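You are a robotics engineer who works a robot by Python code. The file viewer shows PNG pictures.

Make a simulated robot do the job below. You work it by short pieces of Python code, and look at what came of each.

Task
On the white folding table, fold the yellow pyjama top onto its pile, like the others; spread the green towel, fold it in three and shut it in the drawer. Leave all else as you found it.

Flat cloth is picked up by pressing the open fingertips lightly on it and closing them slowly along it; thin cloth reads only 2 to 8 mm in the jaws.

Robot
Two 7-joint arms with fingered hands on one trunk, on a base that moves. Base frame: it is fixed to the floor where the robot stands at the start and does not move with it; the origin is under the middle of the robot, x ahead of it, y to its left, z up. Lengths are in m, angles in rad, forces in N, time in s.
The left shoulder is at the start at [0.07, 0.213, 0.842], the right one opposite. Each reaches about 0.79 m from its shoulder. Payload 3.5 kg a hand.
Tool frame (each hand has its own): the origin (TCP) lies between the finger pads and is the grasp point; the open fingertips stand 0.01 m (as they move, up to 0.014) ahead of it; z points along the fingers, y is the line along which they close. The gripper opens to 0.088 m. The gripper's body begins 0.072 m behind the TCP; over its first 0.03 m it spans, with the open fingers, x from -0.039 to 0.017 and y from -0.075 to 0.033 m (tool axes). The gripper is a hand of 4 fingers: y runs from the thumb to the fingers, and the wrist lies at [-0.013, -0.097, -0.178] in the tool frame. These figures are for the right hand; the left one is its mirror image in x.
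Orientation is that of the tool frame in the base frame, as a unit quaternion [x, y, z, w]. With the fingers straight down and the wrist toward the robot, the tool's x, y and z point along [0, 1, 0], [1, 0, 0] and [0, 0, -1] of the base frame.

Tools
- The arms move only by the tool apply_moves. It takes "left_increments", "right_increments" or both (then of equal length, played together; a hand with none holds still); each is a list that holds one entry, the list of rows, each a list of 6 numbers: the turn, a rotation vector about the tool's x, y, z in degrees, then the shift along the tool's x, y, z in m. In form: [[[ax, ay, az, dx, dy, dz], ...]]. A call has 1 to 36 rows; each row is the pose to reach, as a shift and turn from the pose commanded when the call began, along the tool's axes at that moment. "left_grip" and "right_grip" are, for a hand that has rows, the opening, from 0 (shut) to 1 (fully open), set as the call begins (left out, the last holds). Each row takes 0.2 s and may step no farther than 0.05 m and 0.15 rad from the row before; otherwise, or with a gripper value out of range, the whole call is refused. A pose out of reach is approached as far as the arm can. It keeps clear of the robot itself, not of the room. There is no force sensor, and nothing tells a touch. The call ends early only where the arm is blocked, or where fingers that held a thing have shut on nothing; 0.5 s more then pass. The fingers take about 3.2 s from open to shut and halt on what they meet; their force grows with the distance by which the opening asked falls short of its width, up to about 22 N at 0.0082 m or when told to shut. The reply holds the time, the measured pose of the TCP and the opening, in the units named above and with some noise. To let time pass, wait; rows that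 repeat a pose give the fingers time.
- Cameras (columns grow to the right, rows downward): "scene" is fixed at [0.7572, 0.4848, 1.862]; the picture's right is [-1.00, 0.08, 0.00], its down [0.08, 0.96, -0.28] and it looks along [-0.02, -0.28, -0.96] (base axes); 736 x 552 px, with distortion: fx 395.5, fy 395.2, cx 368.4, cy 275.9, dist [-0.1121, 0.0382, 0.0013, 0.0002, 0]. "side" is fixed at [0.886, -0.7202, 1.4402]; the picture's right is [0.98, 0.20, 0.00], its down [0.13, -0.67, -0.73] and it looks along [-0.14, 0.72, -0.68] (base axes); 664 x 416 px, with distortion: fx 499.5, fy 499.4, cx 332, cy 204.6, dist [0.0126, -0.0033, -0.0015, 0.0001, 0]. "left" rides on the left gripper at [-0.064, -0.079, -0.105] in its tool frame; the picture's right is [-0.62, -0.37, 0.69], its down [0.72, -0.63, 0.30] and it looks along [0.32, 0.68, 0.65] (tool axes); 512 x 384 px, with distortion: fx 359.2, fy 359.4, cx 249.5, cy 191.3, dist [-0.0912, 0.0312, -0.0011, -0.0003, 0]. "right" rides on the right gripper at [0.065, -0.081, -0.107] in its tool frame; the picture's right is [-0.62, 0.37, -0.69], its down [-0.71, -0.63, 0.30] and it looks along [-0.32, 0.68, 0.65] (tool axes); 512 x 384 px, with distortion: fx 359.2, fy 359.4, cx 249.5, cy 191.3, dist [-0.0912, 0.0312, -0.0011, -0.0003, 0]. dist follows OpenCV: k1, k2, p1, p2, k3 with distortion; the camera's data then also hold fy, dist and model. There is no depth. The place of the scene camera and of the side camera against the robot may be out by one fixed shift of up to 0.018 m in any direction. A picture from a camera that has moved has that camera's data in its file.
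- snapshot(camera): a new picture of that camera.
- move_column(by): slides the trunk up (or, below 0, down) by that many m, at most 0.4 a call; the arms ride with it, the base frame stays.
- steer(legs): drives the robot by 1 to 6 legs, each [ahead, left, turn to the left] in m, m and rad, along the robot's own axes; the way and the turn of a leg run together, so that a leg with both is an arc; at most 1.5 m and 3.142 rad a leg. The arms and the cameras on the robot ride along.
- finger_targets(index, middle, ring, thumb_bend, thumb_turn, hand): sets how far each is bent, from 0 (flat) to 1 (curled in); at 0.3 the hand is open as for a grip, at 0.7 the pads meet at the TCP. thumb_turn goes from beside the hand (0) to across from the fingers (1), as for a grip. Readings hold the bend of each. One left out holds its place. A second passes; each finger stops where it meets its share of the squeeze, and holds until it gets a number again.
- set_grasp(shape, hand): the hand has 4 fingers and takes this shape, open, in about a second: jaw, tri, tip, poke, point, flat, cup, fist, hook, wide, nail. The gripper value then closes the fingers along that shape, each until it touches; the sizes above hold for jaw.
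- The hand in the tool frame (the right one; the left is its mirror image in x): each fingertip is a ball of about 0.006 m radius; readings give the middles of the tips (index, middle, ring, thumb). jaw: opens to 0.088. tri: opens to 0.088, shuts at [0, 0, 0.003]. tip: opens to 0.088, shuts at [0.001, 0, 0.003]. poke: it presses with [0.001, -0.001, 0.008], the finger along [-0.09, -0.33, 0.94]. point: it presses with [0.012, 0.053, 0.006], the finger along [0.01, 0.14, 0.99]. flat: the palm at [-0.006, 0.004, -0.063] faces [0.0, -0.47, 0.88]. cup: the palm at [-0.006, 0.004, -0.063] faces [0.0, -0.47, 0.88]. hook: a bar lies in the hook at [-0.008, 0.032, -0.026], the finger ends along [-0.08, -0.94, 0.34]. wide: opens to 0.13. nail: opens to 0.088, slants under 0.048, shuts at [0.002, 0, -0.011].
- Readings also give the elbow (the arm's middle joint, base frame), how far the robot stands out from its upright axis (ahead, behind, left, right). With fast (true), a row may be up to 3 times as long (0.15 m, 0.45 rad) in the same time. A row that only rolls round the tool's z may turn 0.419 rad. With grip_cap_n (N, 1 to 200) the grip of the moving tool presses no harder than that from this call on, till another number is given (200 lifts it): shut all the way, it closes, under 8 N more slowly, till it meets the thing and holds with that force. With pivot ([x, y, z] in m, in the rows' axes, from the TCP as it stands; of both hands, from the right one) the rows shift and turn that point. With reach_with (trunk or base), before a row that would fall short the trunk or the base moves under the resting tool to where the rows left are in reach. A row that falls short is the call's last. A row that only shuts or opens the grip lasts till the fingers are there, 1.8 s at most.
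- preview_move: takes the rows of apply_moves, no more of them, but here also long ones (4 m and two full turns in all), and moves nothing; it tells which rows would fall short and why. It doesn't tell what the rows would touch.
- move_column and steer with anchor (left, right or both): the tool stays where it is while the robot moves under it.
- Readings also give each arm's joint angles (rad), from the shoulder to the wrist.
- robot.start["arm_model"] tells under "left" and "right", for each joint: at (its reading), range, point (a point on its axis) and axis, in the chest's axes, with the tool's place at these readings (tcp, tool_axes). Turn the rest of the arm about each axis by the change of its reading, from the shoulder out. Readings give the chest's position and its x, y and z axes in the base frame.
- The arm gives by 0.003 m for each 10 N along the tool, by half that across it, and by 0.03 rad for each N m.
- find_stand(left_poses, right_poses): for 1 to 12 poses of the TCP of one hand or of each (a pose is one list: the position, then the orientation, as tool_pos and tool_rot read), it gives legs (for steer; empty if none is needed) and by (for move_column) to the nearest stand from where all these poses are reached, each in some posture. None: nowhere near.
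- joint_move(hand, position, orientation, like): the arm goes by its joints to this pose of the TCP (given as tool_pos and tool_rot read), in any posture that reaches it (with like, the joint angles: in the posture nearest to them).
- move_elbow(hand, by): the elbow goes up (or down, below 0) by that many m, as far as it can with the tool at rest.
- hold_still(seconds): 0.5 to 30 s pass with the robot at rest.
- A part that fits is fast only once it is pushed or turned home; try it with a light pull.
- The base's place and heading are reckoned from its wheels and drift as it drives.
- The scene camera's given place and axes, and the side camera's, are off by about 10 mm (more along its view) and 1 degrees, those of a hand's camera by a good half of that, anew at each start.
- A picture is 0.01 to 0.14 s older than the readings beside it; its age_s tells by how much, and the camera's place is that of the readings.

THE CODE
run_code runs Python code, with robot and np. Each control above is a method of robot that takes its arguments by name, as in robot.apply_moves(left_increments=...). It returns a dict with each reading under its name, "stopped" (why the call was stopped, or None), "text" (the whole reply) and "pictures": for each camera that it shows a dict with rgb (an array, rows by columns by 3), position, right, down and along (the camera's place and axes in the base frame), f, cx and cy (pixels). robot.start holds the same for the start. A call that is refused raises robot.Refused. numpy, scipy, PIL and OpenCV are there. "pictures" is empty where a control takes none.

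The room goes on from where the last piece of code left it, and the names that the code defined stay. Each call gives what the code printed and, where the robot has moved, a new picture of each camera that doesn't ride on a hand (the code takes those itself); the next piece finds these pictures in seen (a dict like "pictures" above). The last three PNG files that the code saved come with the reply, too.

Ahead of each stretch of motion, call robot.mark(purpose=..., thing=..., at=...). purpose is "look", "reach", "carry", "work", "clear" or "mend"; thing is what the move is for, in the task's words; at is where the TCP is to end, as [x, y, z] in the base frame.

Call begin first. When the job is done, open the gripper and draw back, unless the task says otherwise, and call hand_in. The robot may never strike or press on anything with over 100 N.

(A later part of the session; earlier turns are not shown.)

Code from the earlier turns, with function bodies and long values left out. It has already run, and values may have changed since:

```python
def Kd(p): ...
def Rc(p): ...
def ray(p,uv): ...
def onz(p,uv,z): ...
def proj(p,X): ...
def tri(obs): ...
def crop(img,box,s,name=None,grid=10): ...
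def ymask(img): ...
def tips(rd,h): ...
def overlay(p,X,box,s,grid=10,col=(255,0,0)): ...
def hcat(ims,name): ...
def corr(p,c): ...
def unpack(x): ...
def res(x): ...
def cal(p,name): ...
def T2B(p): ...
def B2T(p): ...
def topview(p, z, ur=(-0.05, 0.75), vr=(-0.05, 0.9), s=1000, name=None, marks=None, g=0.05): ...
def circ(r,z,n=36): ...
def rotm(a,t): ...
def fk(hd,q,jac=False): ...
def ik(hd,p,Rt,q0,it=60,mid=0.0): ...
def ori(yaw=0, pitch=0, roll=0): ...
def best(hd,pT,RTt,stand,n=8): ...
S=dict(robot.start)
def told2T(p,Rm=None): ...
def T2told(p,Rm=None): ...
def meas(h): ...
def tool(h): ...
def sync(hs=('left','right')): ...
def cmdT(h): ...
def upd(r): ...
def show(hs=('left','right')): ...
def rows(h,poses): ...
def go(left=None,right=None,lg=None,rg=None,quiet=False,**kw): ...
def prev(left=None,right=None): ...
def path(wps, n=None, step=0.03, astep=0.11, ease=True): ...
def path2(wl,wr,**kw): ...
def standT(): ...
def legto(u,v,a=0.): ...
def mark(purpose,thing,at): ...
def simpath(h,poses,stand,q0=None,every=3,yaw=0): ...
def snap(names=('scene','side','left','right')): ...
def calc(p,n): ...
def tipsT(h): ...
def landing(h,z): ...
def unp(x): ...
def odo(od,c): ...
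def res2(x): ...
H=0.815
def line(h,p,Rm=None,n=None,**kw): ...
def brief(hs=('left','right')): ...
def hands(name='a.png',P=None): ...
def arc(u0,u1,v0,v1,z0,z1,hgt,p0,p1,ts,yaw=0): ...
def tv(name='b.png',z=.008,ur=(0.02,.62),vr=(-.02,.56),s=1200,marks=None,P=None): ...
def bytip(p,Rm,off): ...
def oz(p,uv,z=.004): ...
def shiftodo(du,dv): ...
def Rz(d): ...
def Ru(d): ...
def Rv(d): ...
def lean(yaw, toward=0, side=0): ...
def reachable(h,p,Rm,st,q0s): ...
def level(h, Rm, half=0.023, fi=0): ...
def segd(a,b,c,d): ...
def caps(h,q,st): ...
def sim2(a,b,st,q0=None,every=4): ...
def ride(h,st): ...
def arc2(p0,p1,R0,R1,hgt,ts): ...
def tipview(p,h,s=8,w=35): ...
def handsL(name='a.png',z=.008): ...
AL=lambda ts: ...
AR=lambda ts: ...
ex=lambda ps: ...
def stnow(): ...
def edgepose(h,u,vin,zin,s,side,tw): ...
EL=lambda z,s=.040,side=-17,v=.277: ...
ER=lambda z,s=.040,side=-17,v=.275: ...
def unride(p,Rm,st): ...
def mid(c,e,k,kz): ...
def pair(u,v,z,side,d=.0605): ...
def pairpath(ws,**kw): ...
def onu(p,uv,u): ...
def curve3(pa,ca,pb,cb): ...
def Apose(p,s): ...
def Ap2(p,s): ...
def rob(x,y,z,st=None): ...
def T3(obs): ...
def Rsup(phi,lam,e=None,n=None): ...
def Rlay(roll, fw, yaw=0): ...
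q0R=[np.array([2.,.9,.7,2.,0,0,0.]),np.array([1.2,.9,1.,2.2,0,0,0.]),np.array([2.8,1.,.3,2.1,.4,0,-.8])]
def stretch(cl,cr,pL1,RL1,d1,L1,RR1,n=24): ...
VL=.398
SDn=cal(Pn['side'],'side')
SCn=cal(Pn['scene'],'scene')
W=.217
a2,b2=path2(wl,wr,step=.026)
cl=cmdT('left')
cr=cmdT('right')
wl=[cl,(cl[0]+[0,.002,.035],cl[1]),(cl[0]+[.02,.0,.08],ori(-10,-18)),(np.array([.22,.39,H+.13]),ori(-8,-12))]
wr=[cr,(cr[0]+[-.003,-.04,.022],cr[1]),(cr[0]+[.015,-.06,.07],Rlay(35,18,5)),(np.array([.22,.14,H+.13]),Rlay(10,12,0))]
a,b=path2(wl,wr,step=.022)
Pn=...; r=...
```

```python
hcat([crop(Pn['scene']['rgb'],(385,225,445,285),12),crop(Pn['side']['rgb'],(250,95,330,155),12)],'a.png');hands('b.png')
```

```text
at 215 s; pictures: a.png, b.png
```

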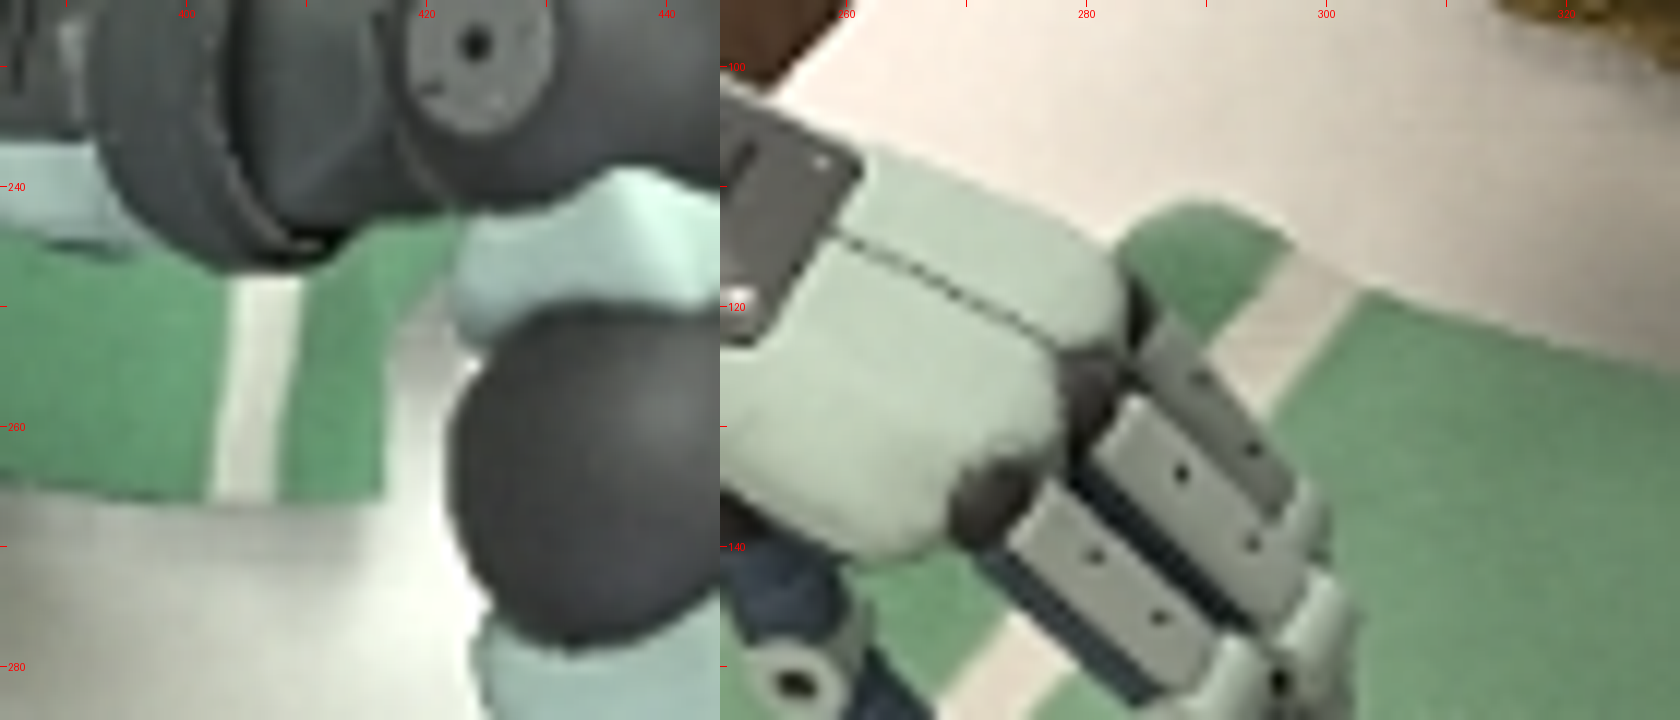

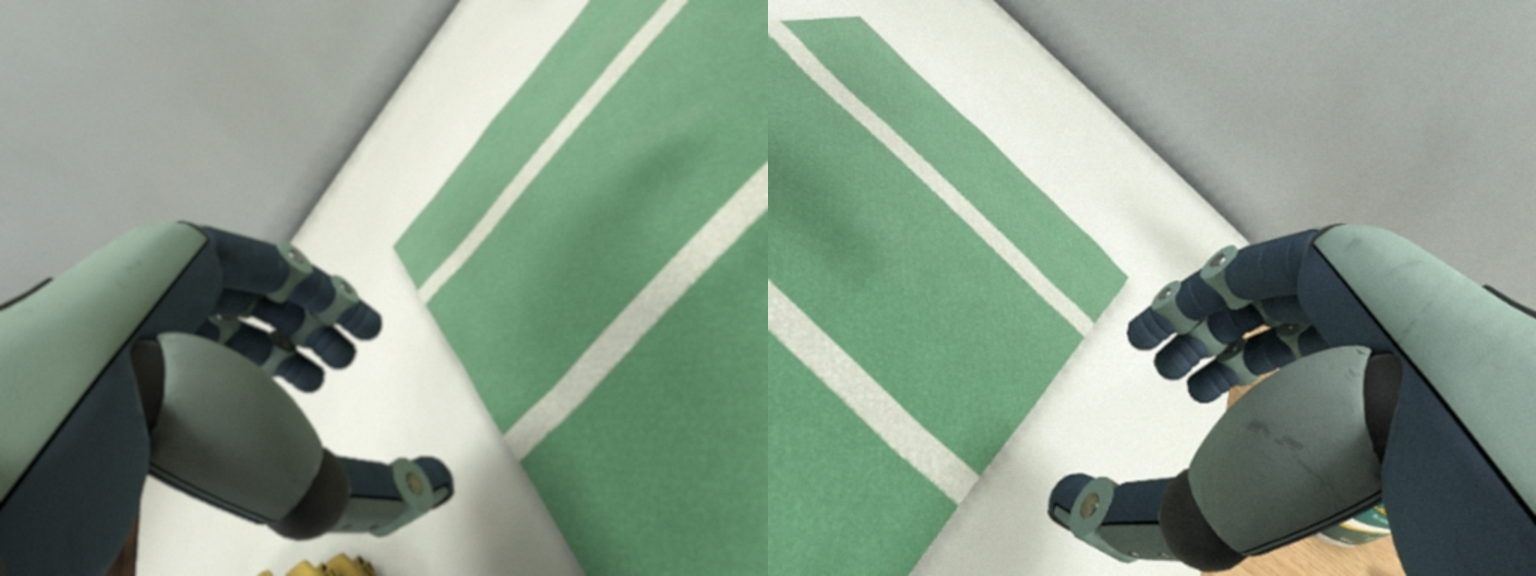

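```python
SDn=cal(Pn['side'],'side');SCn=cal(Pn['scene'],'scene');rB=calc(Pn['right'],'right');lB=calc(Pn['left'],'left')
print('far left',oz(lB,[(394/1.5-.17,247/1.5-.17)],.005),oz(rB,[((861-768)/1.5-.17,16/1.5-.17)],.005),oz(SCn,[(278.5,246.5)],.005),oz(SDn,[(460.5,161.5)],.005))
print('far right',oz(rB,[((1128-768)/1.5-.17,277/1.5-.17)],.005),oz(SCn,[(300,161)],.005),oz(SDn,[(415,257)],.005))
st=stnow()
for cz in(1.14,1.11,1.08):
    s=(st[0],st[1],cz,st[3])
    print(cz,[[round(float(reachable(h,(u,v,H+.012),ori(-4.5,pt),s,q0R)[0]),2) for u,v,pt in L_] for h,L_ in(('left',[(.467,.37,0),(.467,.37,-8),(.50,.37,0),(.50,.37,-10),(.23,.39,-35),(.23,.39,-50)]),('right',[(.447,.15,0),(.447,.15,-8),(.48,.15,0),(.48,.15,-10),(.21,.17,-35),(.21,.17,-50)]))])
```

```text
far left [[0.4898 0.3887 0.82  ]] [[0.4879 0.4016 0.82  ]] [[0.4825 0.3944 0.82  ]] [[0.4845 0.3991 0.82  ]]
far right [[0.4621 0.1216 0.82  ]] [[0.4606 0.1199 0.82  ]] [[0.4594 0.1239 0.82  ]]
1.14 [[0.23, 0.36, -0.11, 0.23, 0.35, 0.06], [0.7, 0.78, 0.57, 0.7, 0.23, -0.06]]
1.11 [[0.26, 0.38, -0.04, 0.28, 0.32, 0.06], [0.71, 0.79, 0.59, 0.72, 0.14, -0.21]]
1.08 [[0.28, 0.4, 0.1, 0.3, 0.25, 0.07], [0.72, 0.81, 0.61, 0.73, 0.06, -0.18]]
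at 215 s; pictures: none, as the robot has not moved
```

```python
RLf,_=level('left',ori(-5,0),.02);RRf,_=level('right',ori(-7,0),.02)
pL=np.array([.462,.369,H+.045]);pR=np.array([.444,.151,H+.045]);dzc=.125
cl=cmdT('left');cr=cmdT('right')
RLa=ori(-5,-6);RRa=ori(-7,-6)
a,b=path2([cl,(pL+[-.012,0,dzc],RLa)],[cr,(pR+[-.012,0,dzc],RRa)],step=.03)
r=prev(a,b)
if 'fall short' not in r['text']:
    mark('reach','green towel, far corners',pL)
    go(a,b,lg=.33,rg=.33,quiet=True)
    upd(robot.move_column(by=-dzc));sync();brief(['left','right'])
    Pn=snap();hands('a.png');tv('b.png',.004,(-.02,.62),(0,.56),1400)
    hcat([crop(Pn['scene']['rgb'],(385,225,445,285),12),crop(Pn['side']['rgb'],(250,95,330,155),12)],'c.png')
```

```text
every row is in reach
left fingertips at the last pose, as now bent (base frame): [[0.97, 0.062, 0.986], [0.974, 0.076, 0.986], [0.977, 0.089, 0.989], [0.916, 0.081, 0.981]]
right fingertips at the last pose, as now bent (base frame): [[0.916, -0.14, 0.986], [0.913, -0.153, 0.986], [0.908, -0.166, 0.989], [0.861, -0.128, 0.981]]
left cmd z-H 0.0464 dev [0. 0. 0.] rot [0. 0. 0.] open 0.0293 tips z [2.8 3.3 0.8 2.7] y [ 19.2  21.1  21.4 -21.6] chest 1.1251
right cmd z-H 0.0464 dev [0. 0. 0.] rot [0. 0. 0.] open 0.0286 tips z [ 3.   2.1 -0.2  3.4] y [ 20.1  19.8  20.4 -20.6] chest 1.1251
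at 221 s; pictures: scene, side, a.png, b.png, c.png
```

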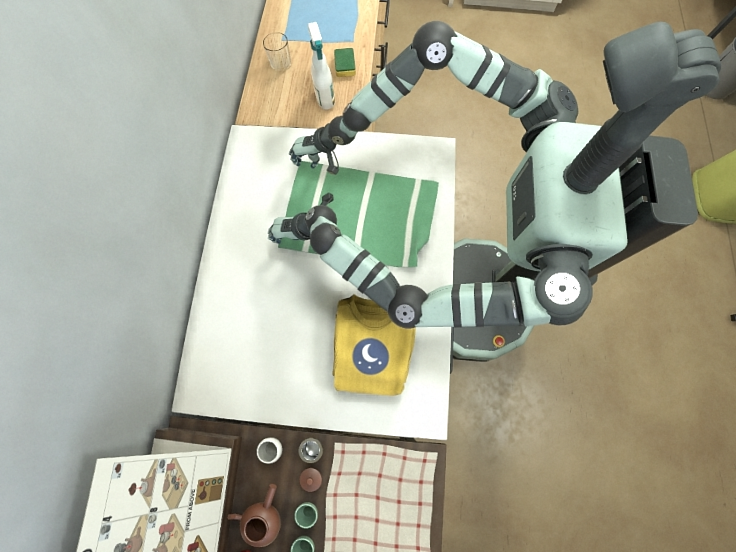

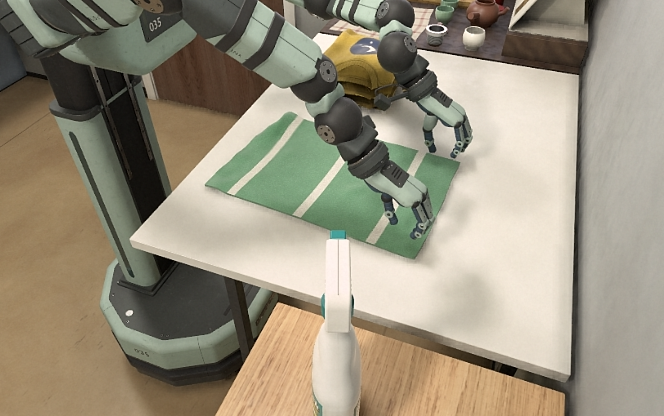

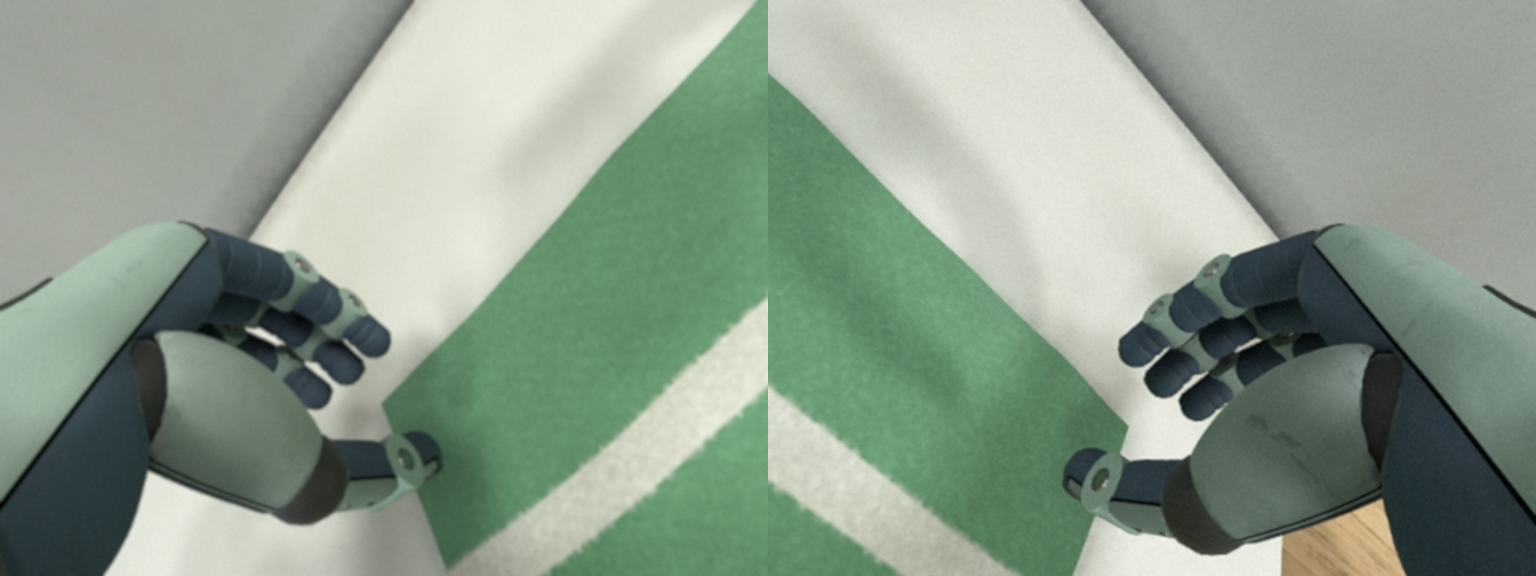

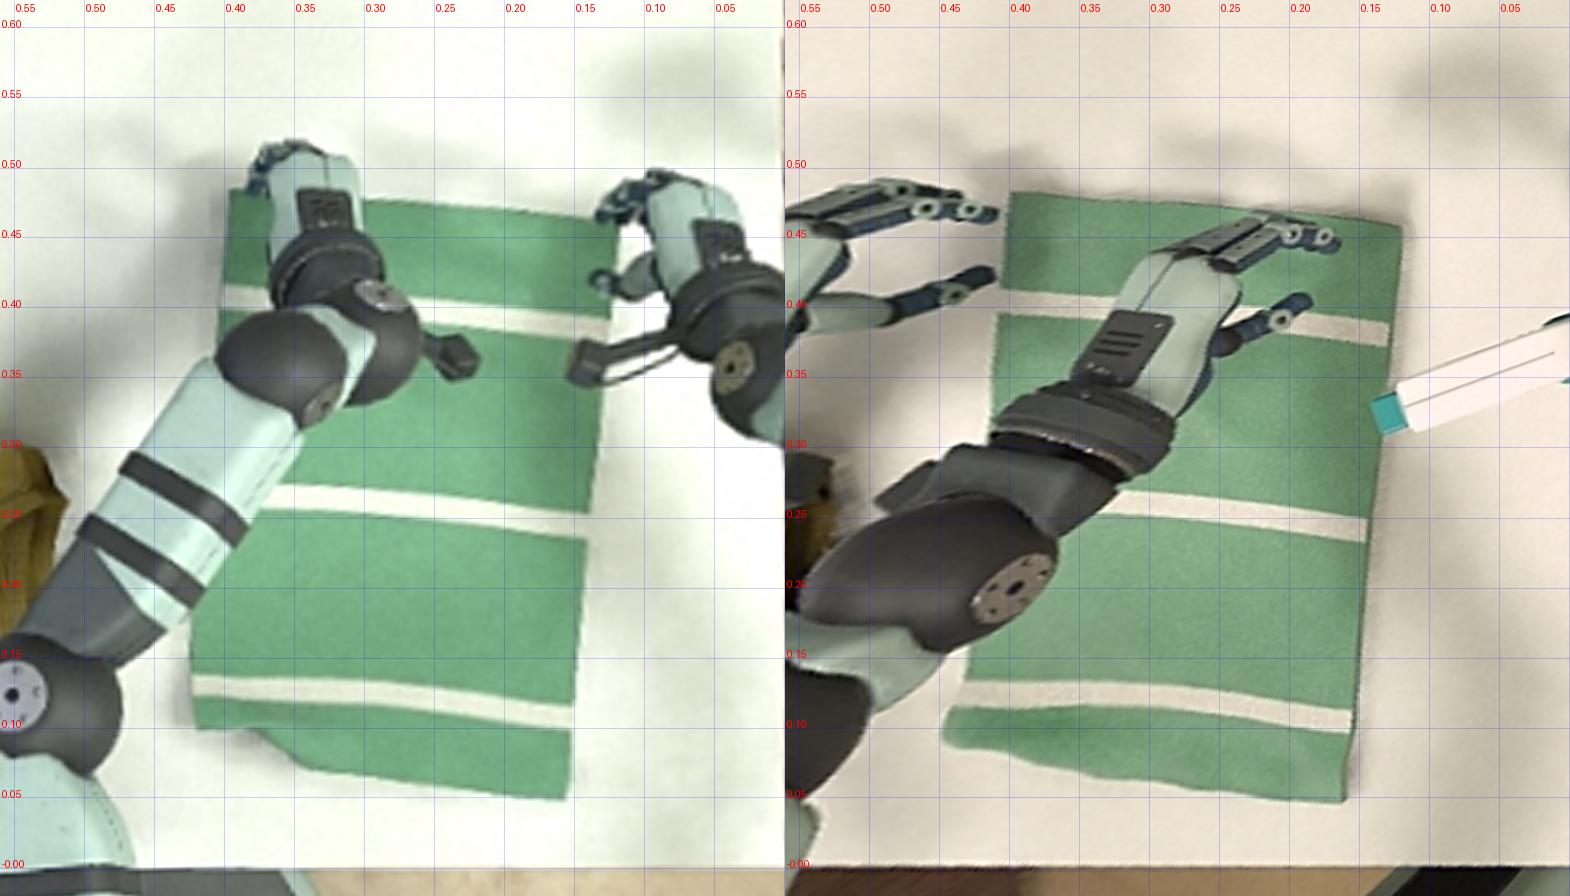

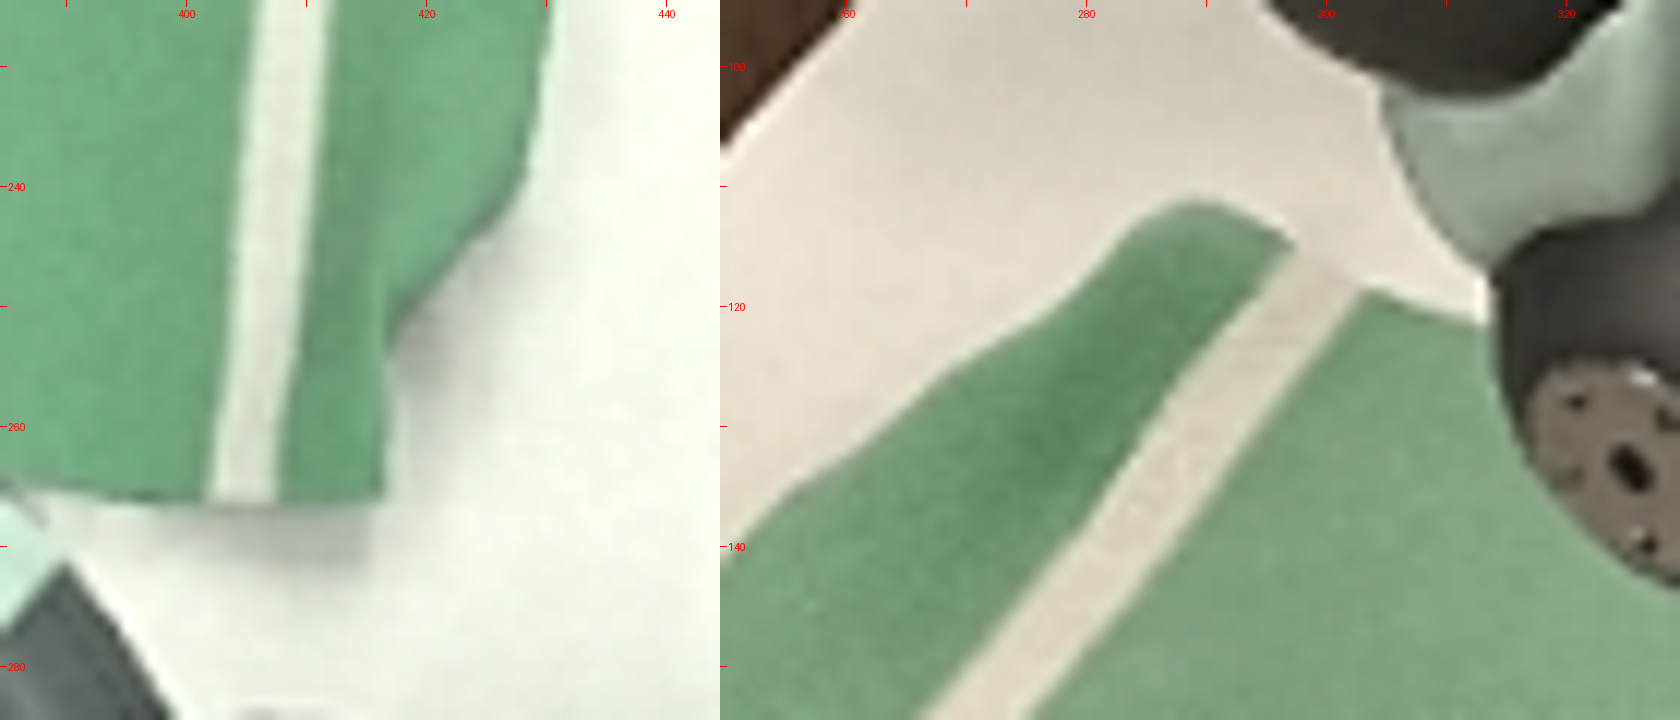

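```python
rB=calc(Pn['right'],'right');lB=calc(Pn['left'],'left')
print('far left by hand cam',oz(lB,[(383/1.5-.17,404/1.5-.17),(600/1.5,172/1.5)],.005))
print('far right by hand cam',oz(rB,[((1128-768)/1.5-.17,427/1.5-.17),((950-768)/1.5,248/1.5)],.005))
cl=cmdT('left');cr=cmdT('right');print(cl[0],cr[0])
RLf,_=level('left',ori(-5,0),.02);RRf,_=level('right',ori(-7,0),.02)
d=np.array([.028*np.cos(np.radians(4.5)),-.028*np.sin(np.radians(4.5)),0])
qL_=np.array([.449,.369,H+.0128]);qR_=np.array([.431,.151,H+.0128])
a,b=path2([cl,(qL_+[0,0,.012],RLf),(qL_,RLf)],[cr,(qR_+[0,0,.012],RRf),(qR_,RRf)],step=.009)
a3,b3=path2([a[-1],(qL_+d,RLf)],[b[-1],(qR_+d,RRf)],step=.008)
a4,b4=path2([a3[-1],(qL_+d+[.001,0,.008],RLf),(qL_+d+[.008,0,.016],RLf)],[b3[-1],(qR_+d+[.001,0,.008],RRf),(qR_+d+[.008,0,.016],RRf)],step=.008)
r=prev(a+a3+a4+[(qL_+d+[.014,0,-.002],RLf)],b+b3+b4+[(qR_+d+[.014,0,-.002],RRf)])
if 'fall short' not in r['text']:
    mark('work','green towel',qL_+d)
    go(a,b,quiet=True);brief(['left','right'])
```

```text
far left by hand cam [[0.4891 0.3947 0.82  ]
 [0.48   0.2753 0.82  ]]
far right by hand cam [[0.459  0.118  0.82  ]
 [0.4704 0.2113 0.82  ]]
[0.4519 0.3698 0.8614] [0.4316 0.1516 0.8614]
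every row is in reach
left fingertips at the last pose, as now bent (base frame): [[1.0, 0.055, 0.823], [1.005, 0.068, 0.823], [1.008, 0.081, 0.826], [0.962, 0.07, 0.822]]
right fingertips at the last pose, as now bent (base frame): [[0.949, -0.147, 0.823], [0.945, -0.161, 0.823], [0.942, -0.174, 0.826], [0.908, -0.14, 0.822]]
left cmd z-H 0.0128 dev [ 0.4 -0.7  4.7] rot [-0.1 -0.1  0.4] open 0.0293 tips z [2.8 3.5 0.8 2.7] y [ 19.2  19.8  21.4 -21.6] chest 1.1255
right cmd z-H 0.0128 dev [-0.6  0.3  1.4] rot [ 0.  -0.2 -0.3] open 0.0288 tips z [ 3.7  2.1 -0.2  2.9] y [ 20.8  19.8  20.4 -20.6] chest 1.1255
at 222 s; pictures: scene, side
```

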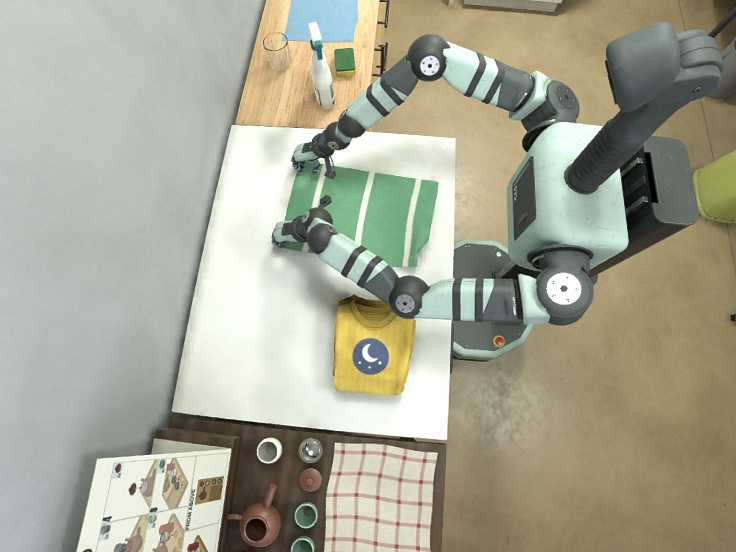

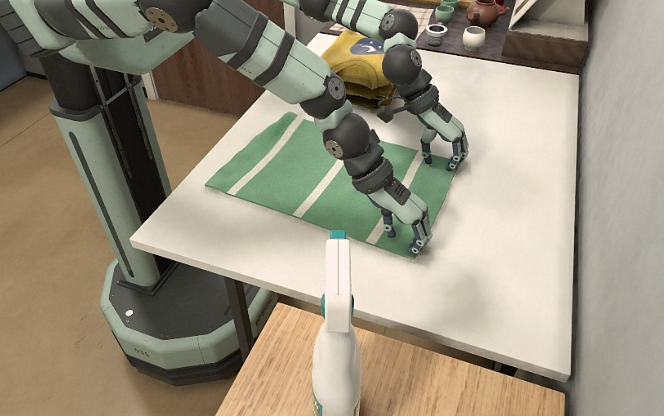

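```python
cl=cmdT('left');cr=cmdT('right')
qL_[2]=H+.0152;qR_[2]=H+.012
a3,b3=path2([cl,(qL_+.2*d,RLf),(qL_+d,RLf)],[cr,(qR_+.2*d,RRf),(qR_+d,RRf)],step=.008)
a3+=[a3[-1]];b3+=[b3[-1]]
a4,b4=path2([a3[-1],(qL_+d+[.001,0,.008],RLf),(qL_+d+[.010,0,.016],RLf)],[b3[-1],(qR_+d+[.001,0,.008],RRf),(qR_+d+[.010,0,.016],RRf)],step=.008)
go(a3+a4,b3+b4,quiet=True);brief(['left','right'])
Pn=snap();hands('a.png');tv('b.png',.004,(-.02,.62),(0,.56),1400)
hcat([crop(Pn['scene']['rgb'],(385,225,445,285),12),crop(Pn['side']['rgb'],(250,95,330,155),12)],'c.png')
```

```text
left cmd z-H 0.0312 dev [ 1.5 -0.4 -0.9] rot [ 0.1 -0.1  0.4] open 0.0277 tips z [4.1 3.5 0.8 2.7] y [ 20.7  19.8  21.4 -21.6] chest 1.1251
right cmd z-H 0.0280 dev [ 0.9  0.4 -1.1] rot [ 0.  -0.  -0.2] open 0.0298 tips z [ 3.7  2.1 -0.2  2.8] y [ 20.8  19.8  20.4 -21.5] chest 1.1251
at 225 s; pictures: scene, side, a.png, b.png, c.png
```

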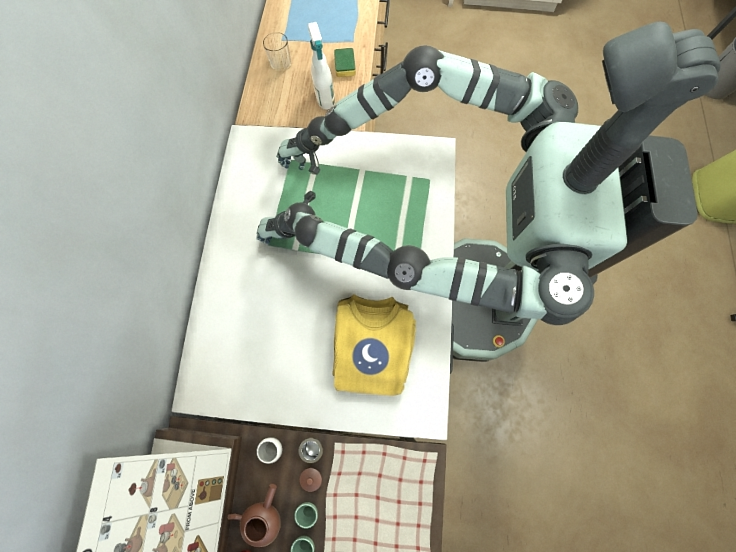

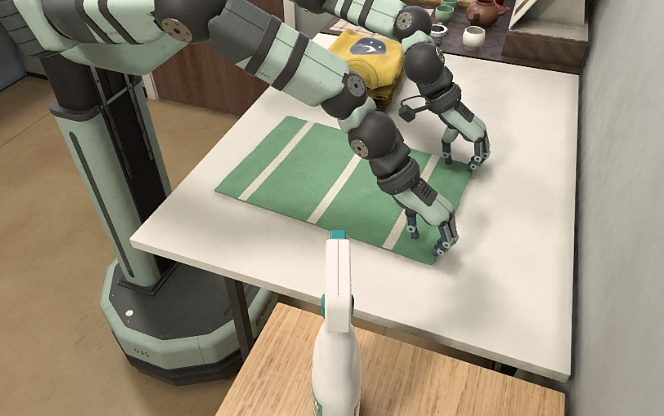

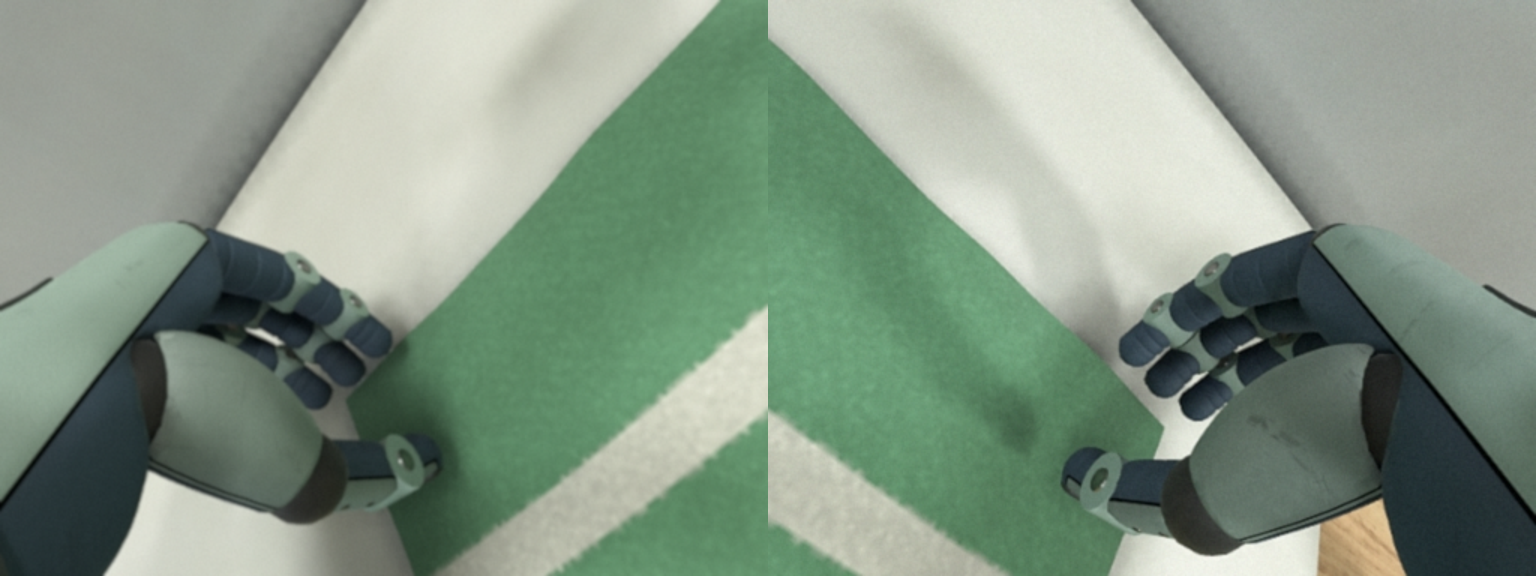

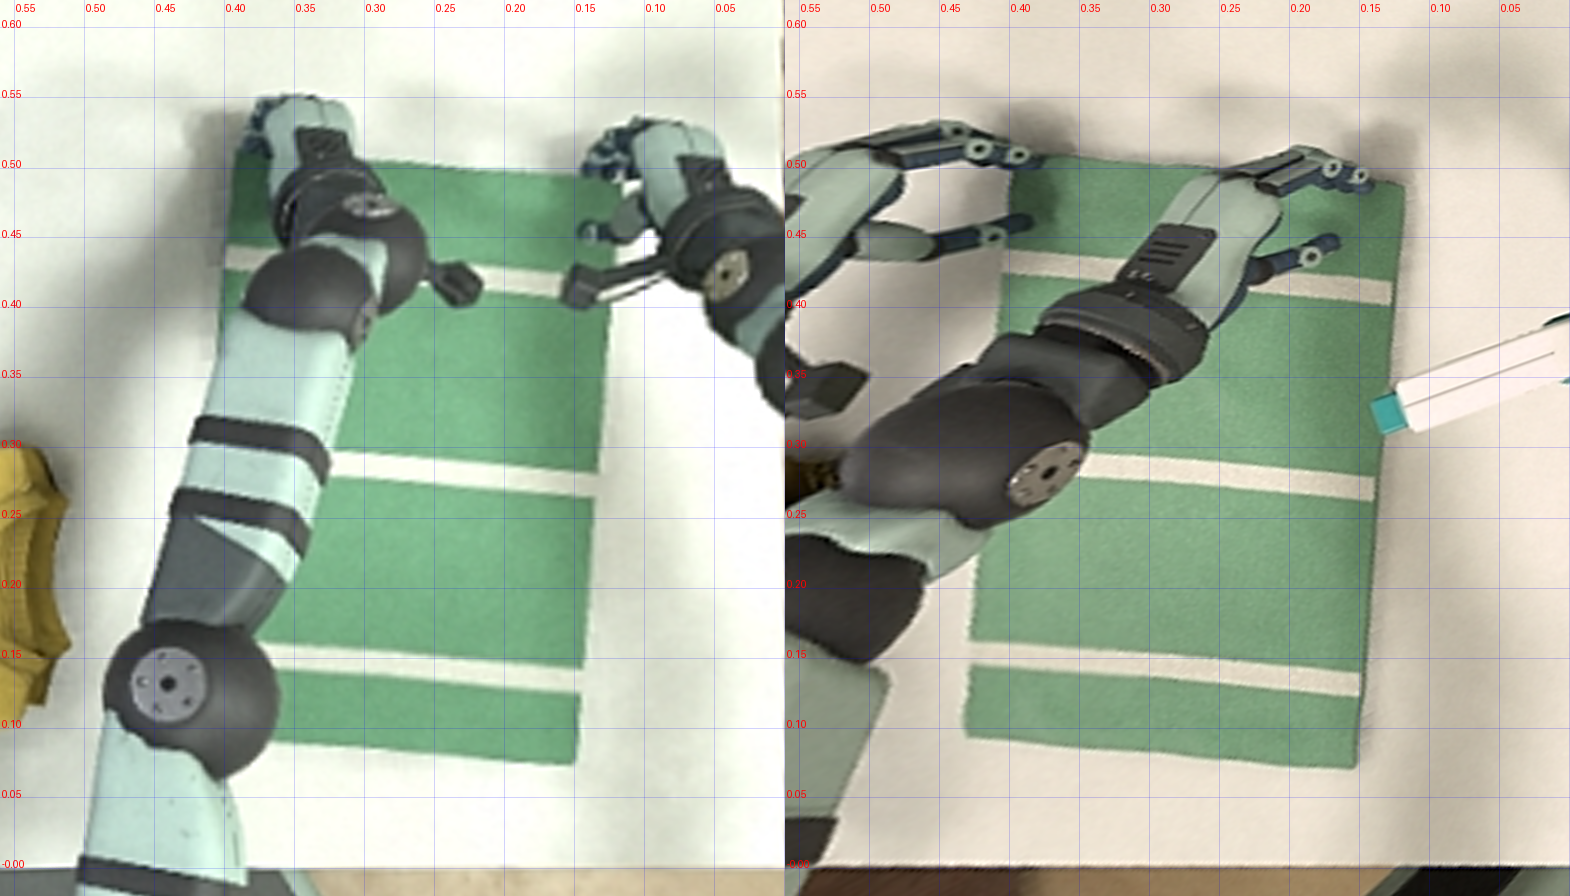

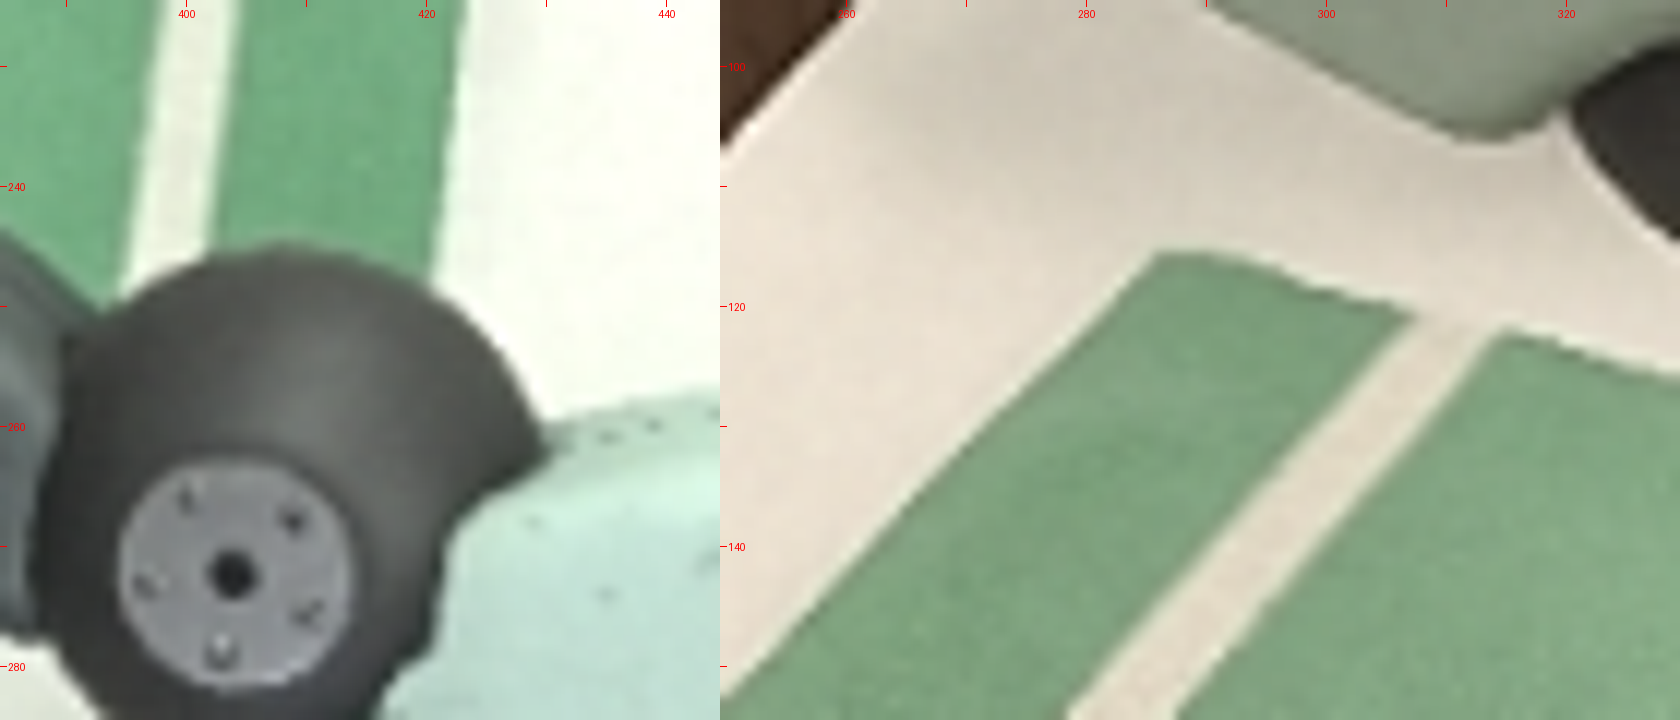

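```python
rB=calc(Pn['right'],'right');lB=calc(Pn['left'],'left');SDn=cal(Pn['side'],'side');SCn=cal(Pn['scene'],'scene')
print('L edge',oz(lB,[(349/1.5-.17,398/1.5-.17),(420/1.5,323/1.5),(596/1.5,131/1.5)],.008))
print('R edge',oz(rB,[((1164-768)/1.5-.17,427/1.5-.17),((1080-768)/1.5,339/1.5),((950-768)/1.5,215/1.5)],.005))
for h in('left','right'):print(h,cmdT(h)[0].round(4),'\n',tipsT(h).round(4))
hcat([crop(Pn['left']['rgb'],(200,180,320,330),6),crop(Pn['right']['rgb'],(180,190,300,340),6)],'a.png')
```

```text
L edge [[0.5175 0.3902 0.823 ]
 [0.5139 0.3496 0.823 ]
 [0.5077 0.2665 0.823 ]]
R edge [[0.4887 0.1163 0.82  ]
 [0.4948 0.1614 0.82  ]
 [0.4986 0.2175 0.82  ]]
left [0.4869 0.3668 0.8462] 
 [[0.5088 0.3599 0.8416]
 [0.509  0.3733 0.8422]
 [0.5116 0.3874 0.845 ]
 [0.467  0.3679 0.8421]]
right [0.4689 0.1488 0.843 ] 
 [[0.4912 0.1516 0.8386]
 [0.4885 0.1384 0.8402]
 [0.4871 0.1235 0.8425]
 [0.4486 0.152  0.8387]]
at 225 s; pictures: a.png
```

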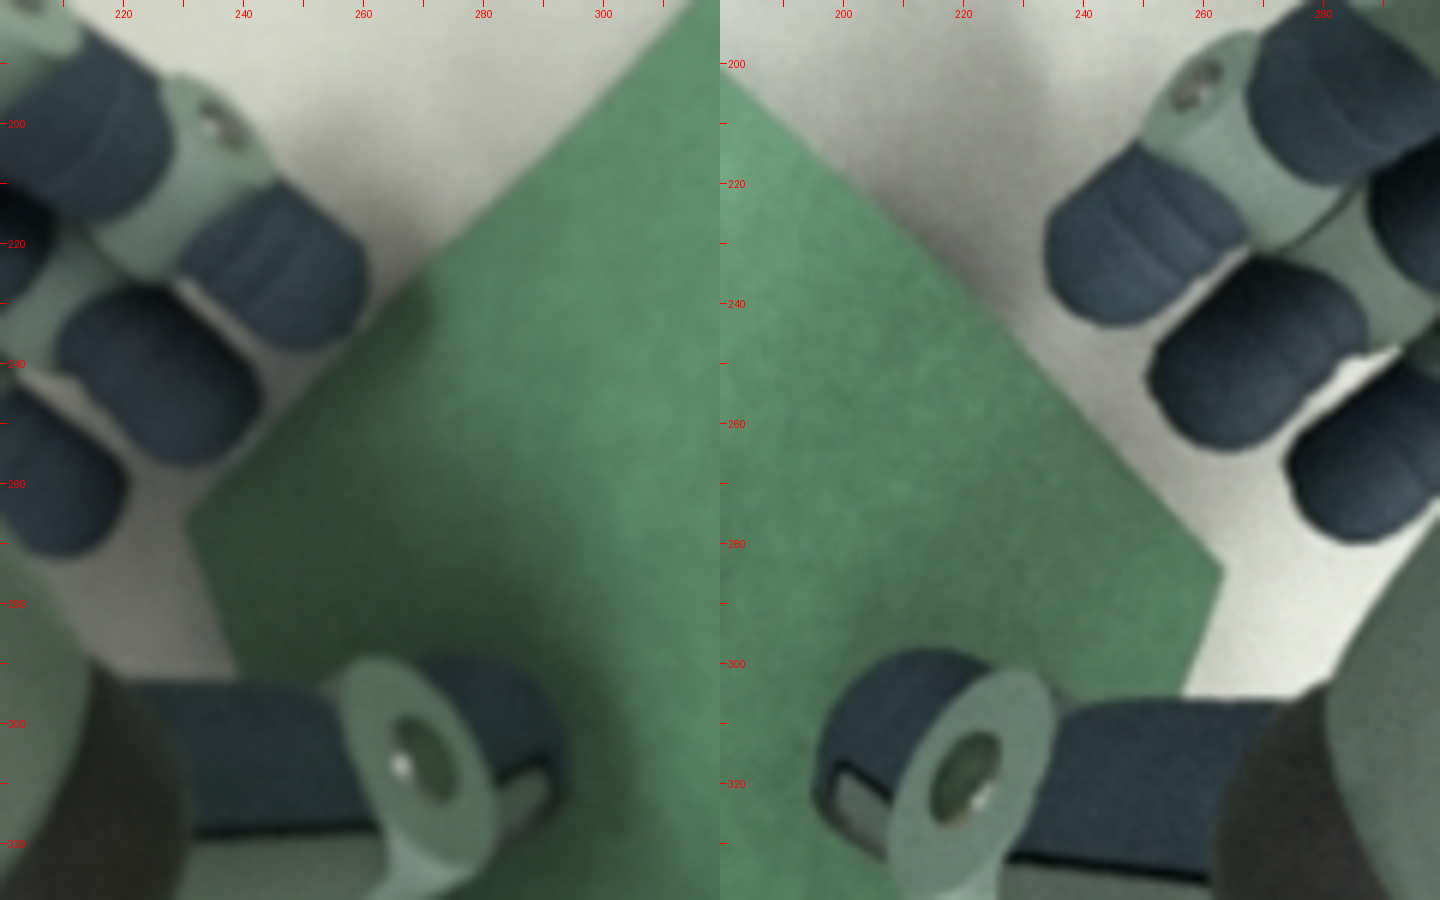

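```python
ax=np.array([np.cos(np.radians(4.7)),-np.sin(np.radians(4.7)),0])
cl=cmdT('left');cr=cmdT('right')
gL=np.array([.4899,.364,H+.0143]);gR=np.array([.468,.1478,H+.0108])
a,b=path2([cl,(gL+[0,0,.007],RLf),(gL,RLf)],[cr,(gR+[0,0,.007],RRf),(gR,RRf)],step=.008)
mark('reach','green towel, far corners',gL)
go(a,b,quiet=True);brief(['left','right'])
th0={h:tipsT(h)[3].copy() for h in('left','right')}
a=[(gL-ax*.017*t,RLf) for t in np.r_[np.arange(1,6)/5,1,1]];b=[(gR-ax*.017*t,RRf) for t in np.r_[np.arange(1,6)/5,1,1]]
go(a,b,lg=0,rg=0,quiet=True);brief(['left','right'])
Pn=snap();hands('a.png')
```

```text
left cmd z-H 0.0143 dev [ 1.9 -0.8  4.7] rot [ 0.1 -0.2 -0.1] open 0.0277 tips z [4.1 3.5 0.8 2.7] y [ 20.7  19.8  21.4 -21.6] chest 1.1254
right cmd z-H 0.0108 dev [ 0.7 -0.1  2.9] rot [ 0.1 -0.2 -0.3] open 0.0301 tips z [ 3.7  2.1 -0.2  2.4] y [ 20.8  19.8  20.4 -20.5] chest 1.1254
left cmd z-H 0.0143 dev [ 1.1 -0.2  4. ] rot [-0.  -0.2 -0.1] open 0.0 tips z [3.8 2.7 0.8 1.9] y [ 4.2 -0.2 -2.4 -2.9] chest 1.1253
right cmd z-H 0.0108 dev [1.9 0.9 3.8] rot [ 0.1 -0.6 -0.1] open 0.0 tips z [4.  4.7 0.9 2.8] y [  3.3   5.3  -1.1 -10.9] chest 1.1253
at 228 s; pictures: scene, side, a.png
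```

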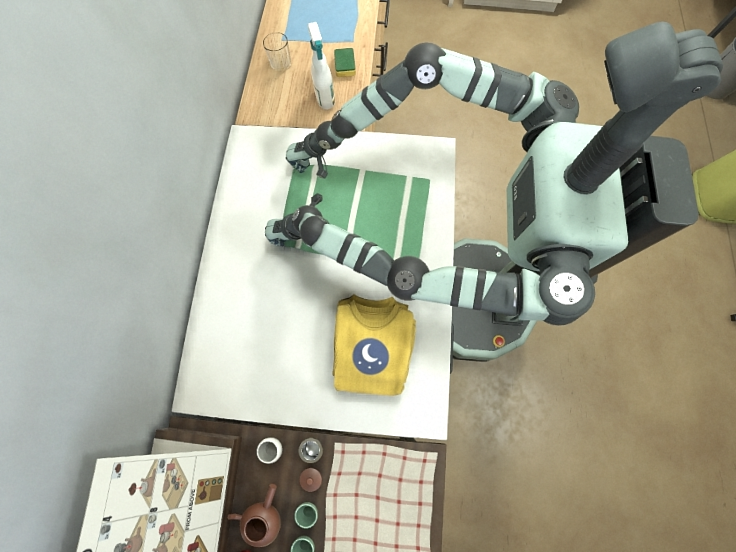

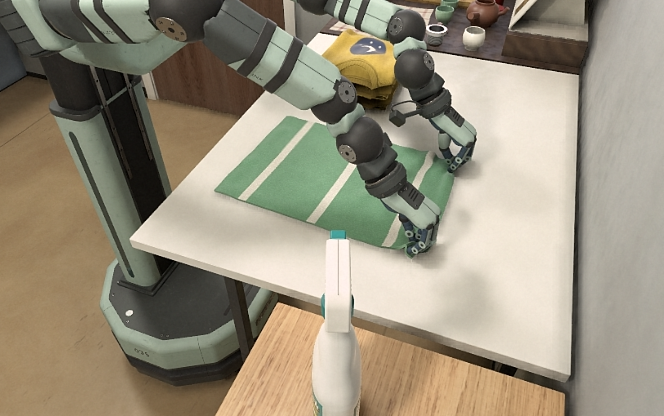

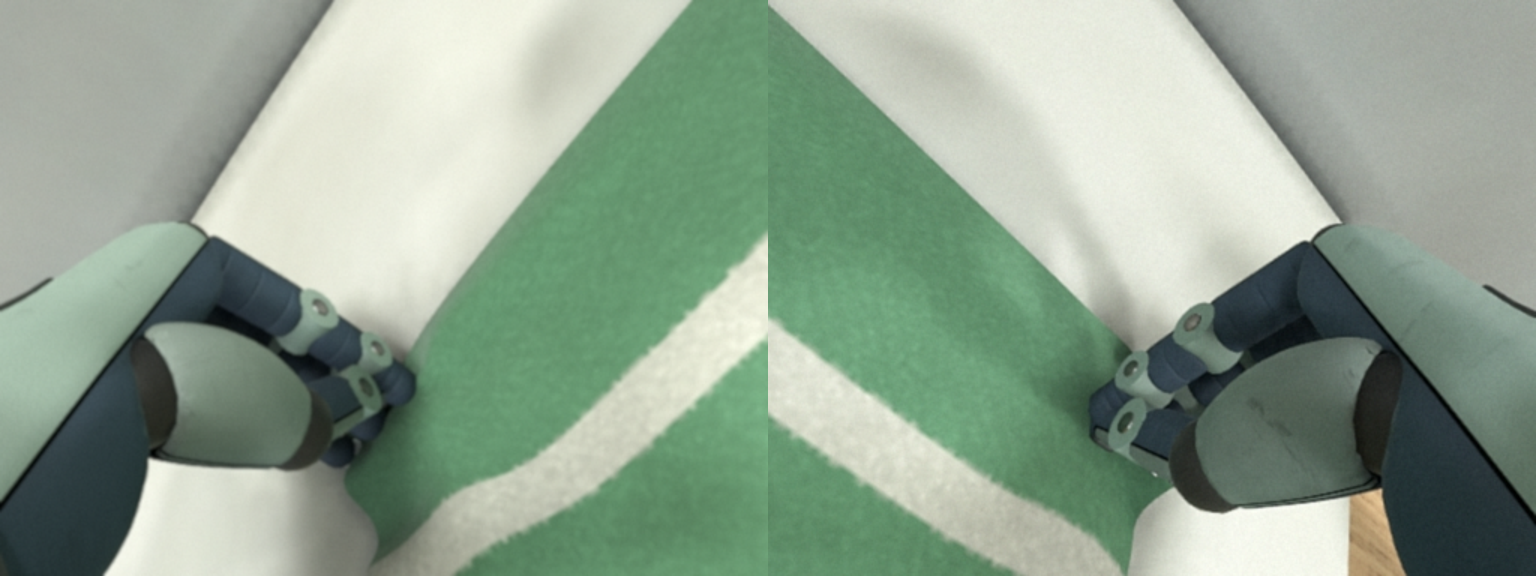

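```python
hcat([crop(Pn['side']['rgb'],(375,205,455,275),10),crop(Pn['side']['rgb'],(415,125,495,195),10)],'a.png')
hcat([crop(Pn['left']['rgb'],(190,200,340,384),5),crop(Pn['right']['rgb'],(160,200,310,384),5)],'b.png')
print(th0);print(tipsT('left'),tipsT('right'));print([ (k,S[k]) for k in S if 'bend' in k or 'finger' in k])
```

```text
{'left': array([0.4704, 0.3649, 0.8308]), 'right': array([0.4484, 0.1503, 0.8258])}
[[0.4777 0.3584 0.8296]
 [0.4747 0.3741 0.8306]
 [0.4738 0.3892 0.8324]
 [0.4712 0.3655 0.8313]] [[0.4571 0.1557 0.8257]
 [0.4571 0.1394 0.825 ]
 [0.449  0.1272 0.8286]
 [0.4422 0.1514 0.8265]]
[('left_bend', [0.68, 0.72, 0.72, 0.7, 1.0]), ('left_fingertips', [[-0.0065, 0.0042, 0.0038], [0.0089, -0.0002, 0.0027], [0.0239, -0.0024, 0.0008], [0.0, -0.0029, 0.0019]]), ('right_bend', [0.69, 0.7, 0.72, 0.7, 1.0]), ('right_fingertips', [[0.006, 0.0033, 0.004], [-0.0102, 0.0053, 0.0047], [-0.0232, -0.0011, 0.0009], [-0.0001, -0.0109, 0.0028]])]
at 228 s; pictures: a.png, b.png
```

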